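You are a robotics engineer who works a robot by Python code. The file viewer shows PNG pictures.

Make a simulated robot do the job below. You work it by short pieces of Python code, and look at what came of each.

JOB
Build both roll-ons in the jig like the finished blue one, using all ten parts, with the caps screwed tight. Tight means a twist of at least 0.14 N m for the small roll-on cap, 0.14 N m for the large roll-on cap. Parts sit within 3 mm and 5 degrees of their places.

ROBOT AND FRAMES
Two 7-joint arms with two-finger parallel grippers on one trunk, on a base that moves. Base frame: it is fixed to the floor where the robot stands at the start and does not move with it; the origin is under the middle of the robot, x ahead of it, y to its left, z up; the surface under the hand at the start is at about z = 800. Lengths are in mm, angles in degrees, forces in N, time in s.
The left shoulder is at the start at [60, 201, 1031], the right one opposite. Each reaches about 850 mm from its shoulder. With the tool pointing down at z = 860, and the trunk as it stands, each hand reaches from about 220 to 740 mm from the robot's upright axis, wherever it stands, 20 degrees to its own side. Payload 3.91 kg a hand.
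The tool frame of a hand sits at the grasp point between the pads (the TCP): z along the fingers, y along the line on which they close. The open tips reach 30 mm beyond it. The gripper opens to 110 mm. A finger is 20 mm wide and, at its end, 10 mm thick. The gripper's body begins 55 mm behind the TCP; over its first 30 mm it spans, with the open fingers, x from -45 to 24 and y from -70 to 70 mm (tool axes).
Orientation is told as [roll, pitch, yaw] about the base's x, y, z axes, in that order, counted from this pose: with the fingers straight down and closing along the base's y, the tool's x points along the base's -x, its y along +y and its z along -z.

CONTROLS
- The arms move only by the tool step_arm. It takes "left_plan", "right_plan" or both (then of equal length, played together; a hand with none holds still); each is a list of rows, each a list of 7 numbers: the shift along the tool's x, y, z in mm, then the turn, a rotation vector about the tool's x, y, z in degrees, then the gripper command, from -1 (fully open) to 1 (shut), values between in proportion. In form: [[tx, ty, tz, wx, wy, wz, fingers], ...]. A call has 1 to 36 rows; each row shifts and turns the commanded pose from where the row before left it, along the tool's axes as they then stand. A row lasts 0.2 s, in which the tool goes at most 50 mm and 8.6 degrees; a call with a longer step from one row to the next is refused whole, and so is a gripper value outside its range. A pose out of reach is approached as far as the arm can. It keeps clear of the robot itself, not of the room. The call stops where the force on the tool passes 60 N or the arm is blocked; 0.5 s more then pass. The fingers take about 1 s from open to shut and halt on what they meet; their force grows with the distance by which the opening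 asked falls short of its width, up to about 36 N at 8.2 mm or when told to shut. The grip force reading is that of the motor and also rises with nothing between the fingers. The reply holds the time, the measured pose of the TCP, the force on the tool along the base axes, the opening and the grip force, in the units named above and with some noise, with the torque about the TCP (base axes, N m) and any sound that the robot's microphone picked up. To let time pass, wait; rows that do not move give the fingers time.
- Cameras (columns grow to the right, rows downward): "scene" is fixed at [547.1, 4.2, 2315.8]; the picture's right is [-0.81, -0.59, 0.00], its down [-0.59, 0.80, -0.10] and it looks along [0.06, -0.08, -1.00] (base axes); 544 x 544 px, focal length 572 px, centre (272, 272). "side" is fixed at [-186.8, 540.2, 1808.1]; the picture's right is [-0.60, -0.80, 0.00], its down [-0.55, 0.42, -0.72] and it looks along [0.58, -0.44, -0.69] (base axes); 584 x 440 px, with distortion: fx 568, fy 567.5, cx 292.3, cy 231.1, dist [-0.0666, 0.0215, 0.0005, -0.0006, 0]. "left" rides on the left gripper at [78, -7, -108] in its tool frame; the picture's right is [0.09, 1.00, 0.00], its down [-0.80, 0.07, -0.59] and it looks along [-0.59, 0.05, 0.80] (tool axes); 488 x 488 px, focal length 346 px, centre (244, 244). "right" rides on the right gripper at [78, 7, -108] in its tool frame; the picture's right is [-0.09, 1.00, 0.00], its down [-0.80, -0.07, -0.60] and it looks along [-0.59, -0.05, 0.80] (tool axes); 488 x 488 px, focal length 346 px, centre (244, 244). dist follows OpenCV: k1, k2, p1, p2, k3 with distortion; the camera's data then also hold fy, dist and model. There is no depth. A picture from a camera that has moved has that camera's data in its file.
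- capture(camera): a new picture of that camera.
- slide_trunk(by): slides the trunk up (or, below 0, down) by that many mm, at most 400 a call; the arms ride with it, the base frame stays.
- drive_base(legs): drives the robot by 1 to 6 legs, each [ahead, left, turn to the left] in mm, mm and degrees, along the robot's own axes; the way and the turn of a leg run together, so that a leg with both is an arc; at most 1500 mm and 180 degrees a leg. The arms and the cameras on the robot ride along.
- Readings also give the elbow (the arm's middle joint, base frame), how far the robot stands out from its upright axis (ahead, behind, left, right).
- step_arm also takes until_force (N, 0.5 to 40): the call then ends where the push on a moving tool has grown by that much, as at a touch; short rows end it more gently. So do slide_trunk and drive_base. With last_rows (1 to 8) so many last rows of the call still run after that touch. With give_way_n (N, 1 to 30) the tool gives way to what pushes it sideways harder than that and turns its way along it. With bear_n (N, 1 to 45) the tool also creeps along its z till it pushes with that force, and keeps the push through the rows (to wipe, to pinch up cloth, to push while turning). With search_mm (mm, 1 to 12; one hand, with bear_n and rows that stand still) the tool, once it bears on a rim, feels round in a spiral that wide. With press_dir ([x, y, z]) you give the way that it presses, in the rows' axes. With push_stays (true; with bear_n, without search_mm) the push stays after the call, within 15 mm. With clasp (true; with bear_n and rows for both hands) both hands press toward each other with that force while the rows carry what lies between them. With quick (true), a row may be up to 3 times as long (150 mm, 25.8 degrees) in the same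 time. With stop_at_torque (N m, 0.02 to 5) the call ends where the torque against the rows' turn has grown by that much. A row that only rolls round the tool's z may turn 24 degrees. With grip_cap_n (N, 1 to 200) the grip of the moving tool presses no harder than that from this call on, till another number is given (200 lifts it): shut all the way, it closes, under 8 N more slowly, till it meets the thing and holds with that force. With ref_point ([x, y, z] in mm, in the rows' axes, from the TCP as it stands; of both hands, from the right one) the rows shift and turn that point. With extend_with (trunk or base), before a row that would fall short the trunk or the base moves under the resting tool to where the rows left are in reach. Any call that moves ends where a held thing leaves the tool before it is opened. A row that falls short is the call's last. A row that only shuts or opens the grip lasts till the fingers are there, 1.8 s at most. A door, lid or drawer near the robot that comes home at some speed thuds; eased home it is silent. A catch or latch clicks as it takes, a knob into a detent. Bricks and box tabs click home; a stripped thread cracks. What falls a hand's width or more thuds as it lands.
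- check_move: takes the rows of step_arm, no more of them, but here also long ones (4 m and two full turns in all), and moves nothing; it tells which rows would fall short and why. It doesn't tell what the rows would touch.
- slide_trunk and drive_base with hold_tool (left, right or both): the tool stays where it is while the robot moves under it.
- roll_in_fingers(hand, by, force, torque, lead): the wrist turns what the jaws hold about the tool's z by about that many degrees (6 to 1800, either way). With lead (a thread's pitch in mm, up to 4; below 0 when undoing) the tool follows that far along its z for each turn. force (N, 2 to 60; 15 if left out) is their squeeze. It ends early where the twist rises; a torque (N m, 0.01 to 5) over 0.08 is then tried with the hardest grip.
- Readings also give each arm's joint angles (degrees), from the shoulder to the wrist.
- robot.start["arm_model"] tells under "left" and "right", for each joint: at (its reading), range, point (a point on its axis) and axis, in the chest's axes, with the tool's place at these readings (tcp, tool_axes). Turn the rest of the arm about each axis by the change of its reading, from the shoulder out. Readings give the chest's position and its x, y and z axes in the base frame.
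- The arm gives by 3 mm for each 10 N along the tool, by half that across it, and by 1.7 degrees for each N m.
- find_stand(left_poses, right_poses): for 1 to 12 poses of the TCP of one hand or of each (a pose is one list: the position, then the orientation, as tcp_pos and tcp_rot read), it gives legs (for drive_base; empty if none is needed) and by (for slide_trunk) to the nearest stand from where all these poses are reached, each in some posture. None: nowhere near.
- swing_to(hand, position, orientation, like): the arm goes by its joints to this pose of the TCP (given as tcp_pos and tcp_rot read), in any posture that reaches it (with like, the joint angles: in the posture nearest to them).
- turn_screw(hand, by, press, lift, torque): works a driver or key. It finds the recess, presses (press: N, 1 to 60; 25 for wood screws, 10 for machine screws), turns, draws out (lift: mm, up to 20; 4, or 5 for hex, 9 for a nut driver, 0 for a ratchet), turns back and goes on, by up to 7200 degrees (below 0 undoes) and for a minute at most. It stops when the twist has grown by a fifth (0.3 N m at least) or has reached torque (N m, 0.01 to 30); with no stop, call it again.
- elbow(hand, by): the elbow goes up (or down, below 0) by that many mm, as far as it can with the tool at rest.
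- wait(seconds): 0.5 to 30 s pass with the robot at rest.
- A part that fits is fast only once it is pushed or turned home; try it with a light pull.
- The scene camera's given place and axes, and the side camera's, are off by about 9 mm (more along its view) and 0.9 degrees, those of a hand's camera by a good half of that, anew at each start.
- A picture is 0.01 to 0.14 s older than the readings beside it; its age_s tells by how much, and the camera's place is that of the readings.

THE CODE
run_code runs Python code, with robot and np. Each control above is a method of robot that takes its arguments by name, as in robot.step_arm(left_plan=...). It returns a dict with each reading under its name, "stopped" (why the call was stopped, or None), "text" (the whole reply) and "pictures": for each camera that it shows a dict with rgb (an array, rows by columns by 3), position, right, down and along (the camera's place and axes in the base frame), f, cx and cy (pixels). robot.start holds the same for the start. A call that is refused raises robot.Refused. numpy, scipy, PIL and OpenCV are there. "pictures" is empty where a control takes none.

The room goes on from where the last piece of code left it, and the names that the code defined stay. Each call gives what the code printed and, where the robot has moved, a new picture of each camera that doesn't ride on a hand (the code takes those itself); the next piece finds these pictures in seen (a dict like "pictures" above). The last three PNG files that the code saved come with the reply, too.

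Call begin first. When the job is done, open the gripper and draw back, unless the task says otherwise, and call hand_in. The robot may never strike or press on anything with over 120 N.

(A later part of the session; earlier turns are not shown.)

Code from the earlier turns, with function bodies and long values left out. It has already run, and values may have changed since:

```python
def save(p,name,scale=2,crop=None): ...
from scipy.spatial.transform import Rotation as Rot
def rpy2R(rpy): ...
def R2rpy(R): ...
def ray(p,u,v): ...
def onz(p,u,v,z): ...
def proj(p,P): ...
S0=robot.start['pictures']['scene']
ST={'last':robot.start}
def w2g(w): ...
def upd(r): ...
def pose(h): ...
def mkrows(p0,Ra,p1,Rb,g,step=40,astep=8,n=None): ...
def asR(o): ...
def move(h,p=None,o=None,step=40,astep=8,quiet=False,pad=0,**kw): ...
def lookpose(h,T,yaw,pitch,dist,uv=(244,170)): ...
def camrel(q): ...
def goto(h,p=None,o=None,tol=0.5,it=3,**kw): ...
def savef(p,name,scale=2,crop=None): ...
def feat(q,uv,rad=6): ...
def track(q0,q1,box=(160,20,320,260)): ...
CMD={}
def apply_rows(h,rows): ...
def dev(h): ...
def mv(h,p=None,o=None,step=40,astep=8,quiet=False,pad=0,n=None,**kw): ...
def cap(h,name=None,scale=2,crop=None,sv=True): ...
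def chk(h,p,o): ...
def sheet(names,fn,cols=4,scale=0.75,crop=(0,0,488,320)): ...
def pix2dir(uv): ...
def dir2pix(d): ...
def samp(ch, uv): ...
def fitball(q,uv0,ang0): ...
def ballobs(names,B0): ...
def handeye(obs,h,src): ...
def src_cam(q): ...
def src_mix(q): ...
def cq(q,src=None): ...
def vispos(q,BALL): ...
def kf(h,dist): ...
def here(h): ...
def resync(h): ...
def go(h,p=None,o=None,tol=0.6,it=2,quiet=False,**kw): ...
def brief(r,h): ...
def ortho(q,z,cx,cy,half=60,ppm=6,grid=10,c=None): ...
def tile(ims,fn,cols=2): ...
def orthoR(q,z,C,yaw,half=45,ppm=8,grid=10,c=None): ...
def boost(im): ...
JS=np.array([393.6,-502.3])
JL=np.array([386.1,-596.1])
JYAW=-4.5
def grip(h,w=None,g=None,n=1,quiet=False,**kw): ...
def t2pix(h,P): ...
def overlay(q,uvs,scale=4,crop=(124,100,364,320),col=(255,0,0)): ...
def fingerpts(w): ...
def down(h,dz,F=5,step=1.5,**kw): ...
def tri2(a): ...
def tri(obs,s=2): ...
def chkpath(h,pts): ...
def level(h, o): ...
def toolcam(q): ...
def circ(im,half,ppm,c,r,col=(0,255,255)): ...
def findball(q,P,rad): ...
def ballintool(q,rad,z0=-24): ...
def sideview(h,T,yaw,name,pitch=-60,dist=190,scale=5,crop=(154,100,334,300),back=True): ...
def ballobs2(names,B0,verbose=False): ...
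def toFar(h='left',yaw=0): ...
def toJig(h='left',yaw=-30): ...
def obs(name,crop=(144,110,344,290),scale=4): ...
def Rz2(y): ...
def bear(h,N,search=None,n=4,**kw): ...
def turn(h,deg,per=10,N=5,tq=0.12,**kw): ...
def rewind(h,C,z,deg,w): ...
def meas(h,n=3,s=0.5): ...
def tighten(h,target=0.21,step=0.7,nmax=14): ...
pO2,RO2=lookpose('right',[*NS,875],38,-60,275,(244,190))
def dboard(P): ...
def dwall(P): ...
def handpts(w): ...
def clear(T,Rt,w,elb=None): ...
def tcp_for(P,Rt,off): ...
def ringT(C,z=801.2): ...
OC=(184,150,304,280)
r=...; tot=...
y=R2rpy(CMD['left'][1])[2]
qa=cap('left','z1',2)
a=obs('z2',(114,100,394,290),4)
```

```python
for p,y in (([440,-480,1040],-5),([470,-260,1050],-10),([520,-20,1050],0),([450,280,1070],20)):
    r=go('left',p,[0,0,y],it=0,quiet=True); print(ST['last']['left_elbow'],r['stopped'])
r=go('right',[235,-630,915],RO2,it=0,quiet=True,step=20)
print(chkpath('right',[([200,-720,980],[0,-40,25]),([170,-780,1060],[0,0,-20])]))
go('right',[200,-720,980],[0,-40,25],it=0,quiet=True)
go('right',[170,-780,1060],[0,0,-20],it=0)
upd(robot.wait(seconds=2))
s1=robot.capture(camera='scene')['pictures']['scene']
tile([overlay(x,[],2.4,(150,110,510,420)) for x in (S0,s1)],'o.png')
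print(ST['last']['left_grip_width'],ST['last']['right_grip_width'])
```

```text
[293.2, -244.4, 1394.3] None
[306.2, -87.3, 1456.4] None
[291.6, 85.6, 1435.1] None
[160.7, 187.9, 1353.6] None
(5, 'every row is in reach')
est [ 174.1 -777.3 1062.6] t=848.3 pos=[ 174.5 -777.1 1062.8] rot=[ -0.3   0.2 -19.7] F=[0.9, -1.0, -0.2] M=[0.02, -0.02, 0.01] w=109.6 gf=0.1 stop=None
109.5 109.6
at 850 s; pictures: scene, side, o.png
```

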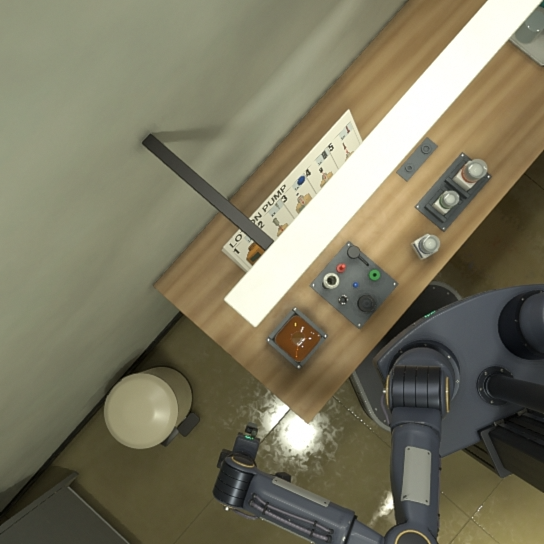

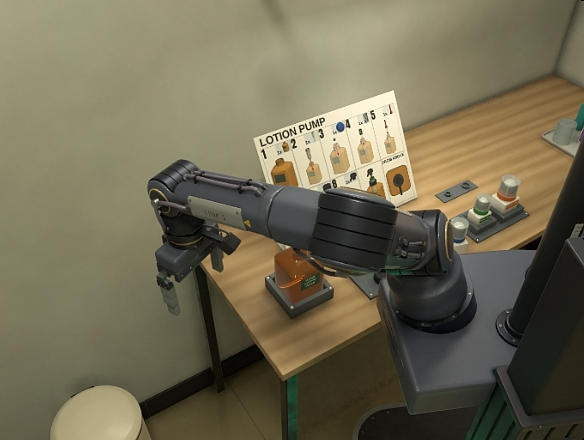

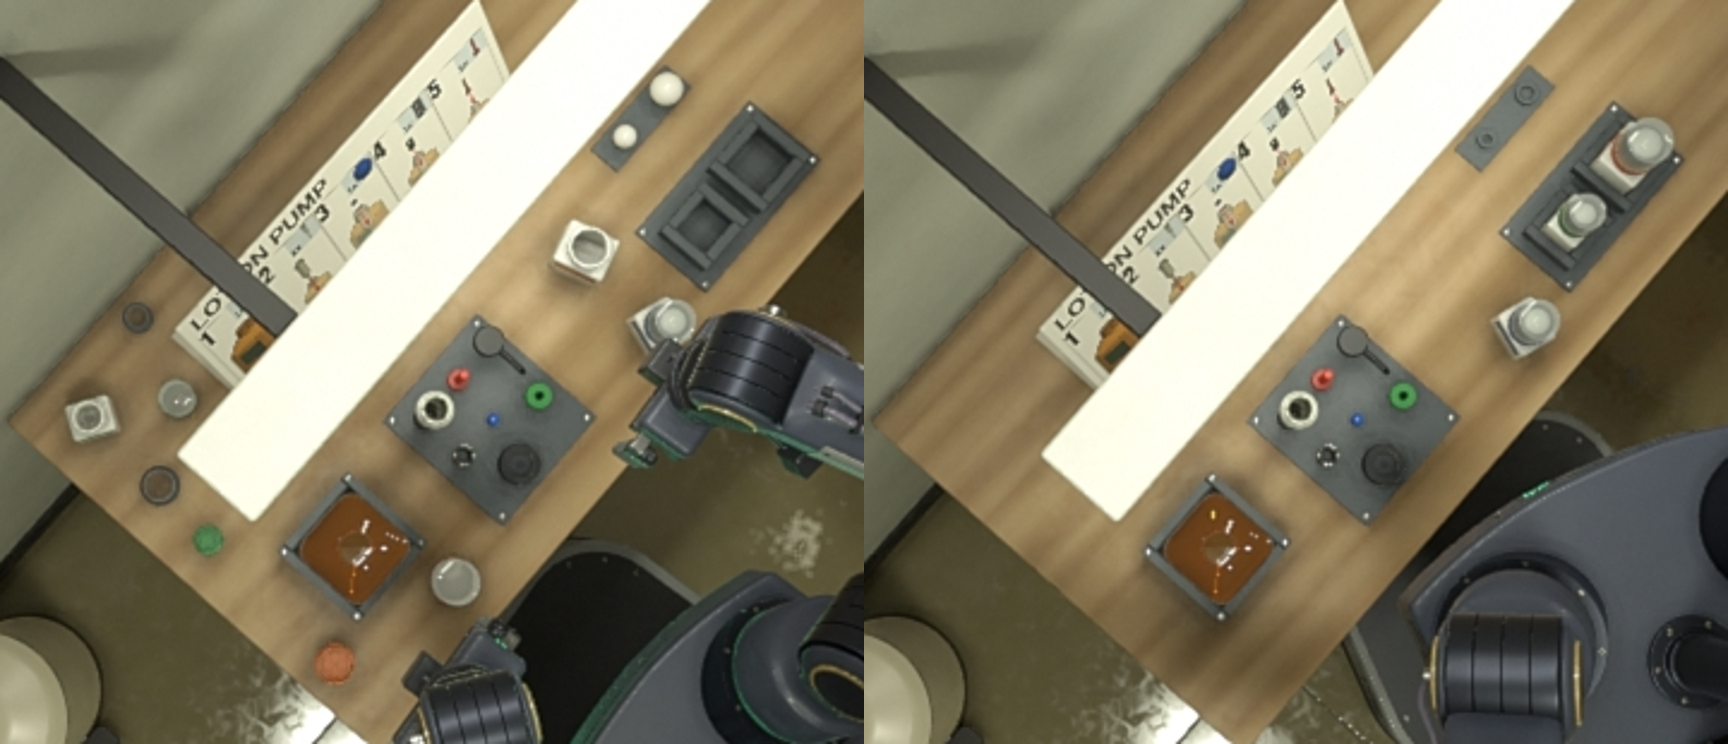

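Request:
hand_in()

```text
Handed in.
```

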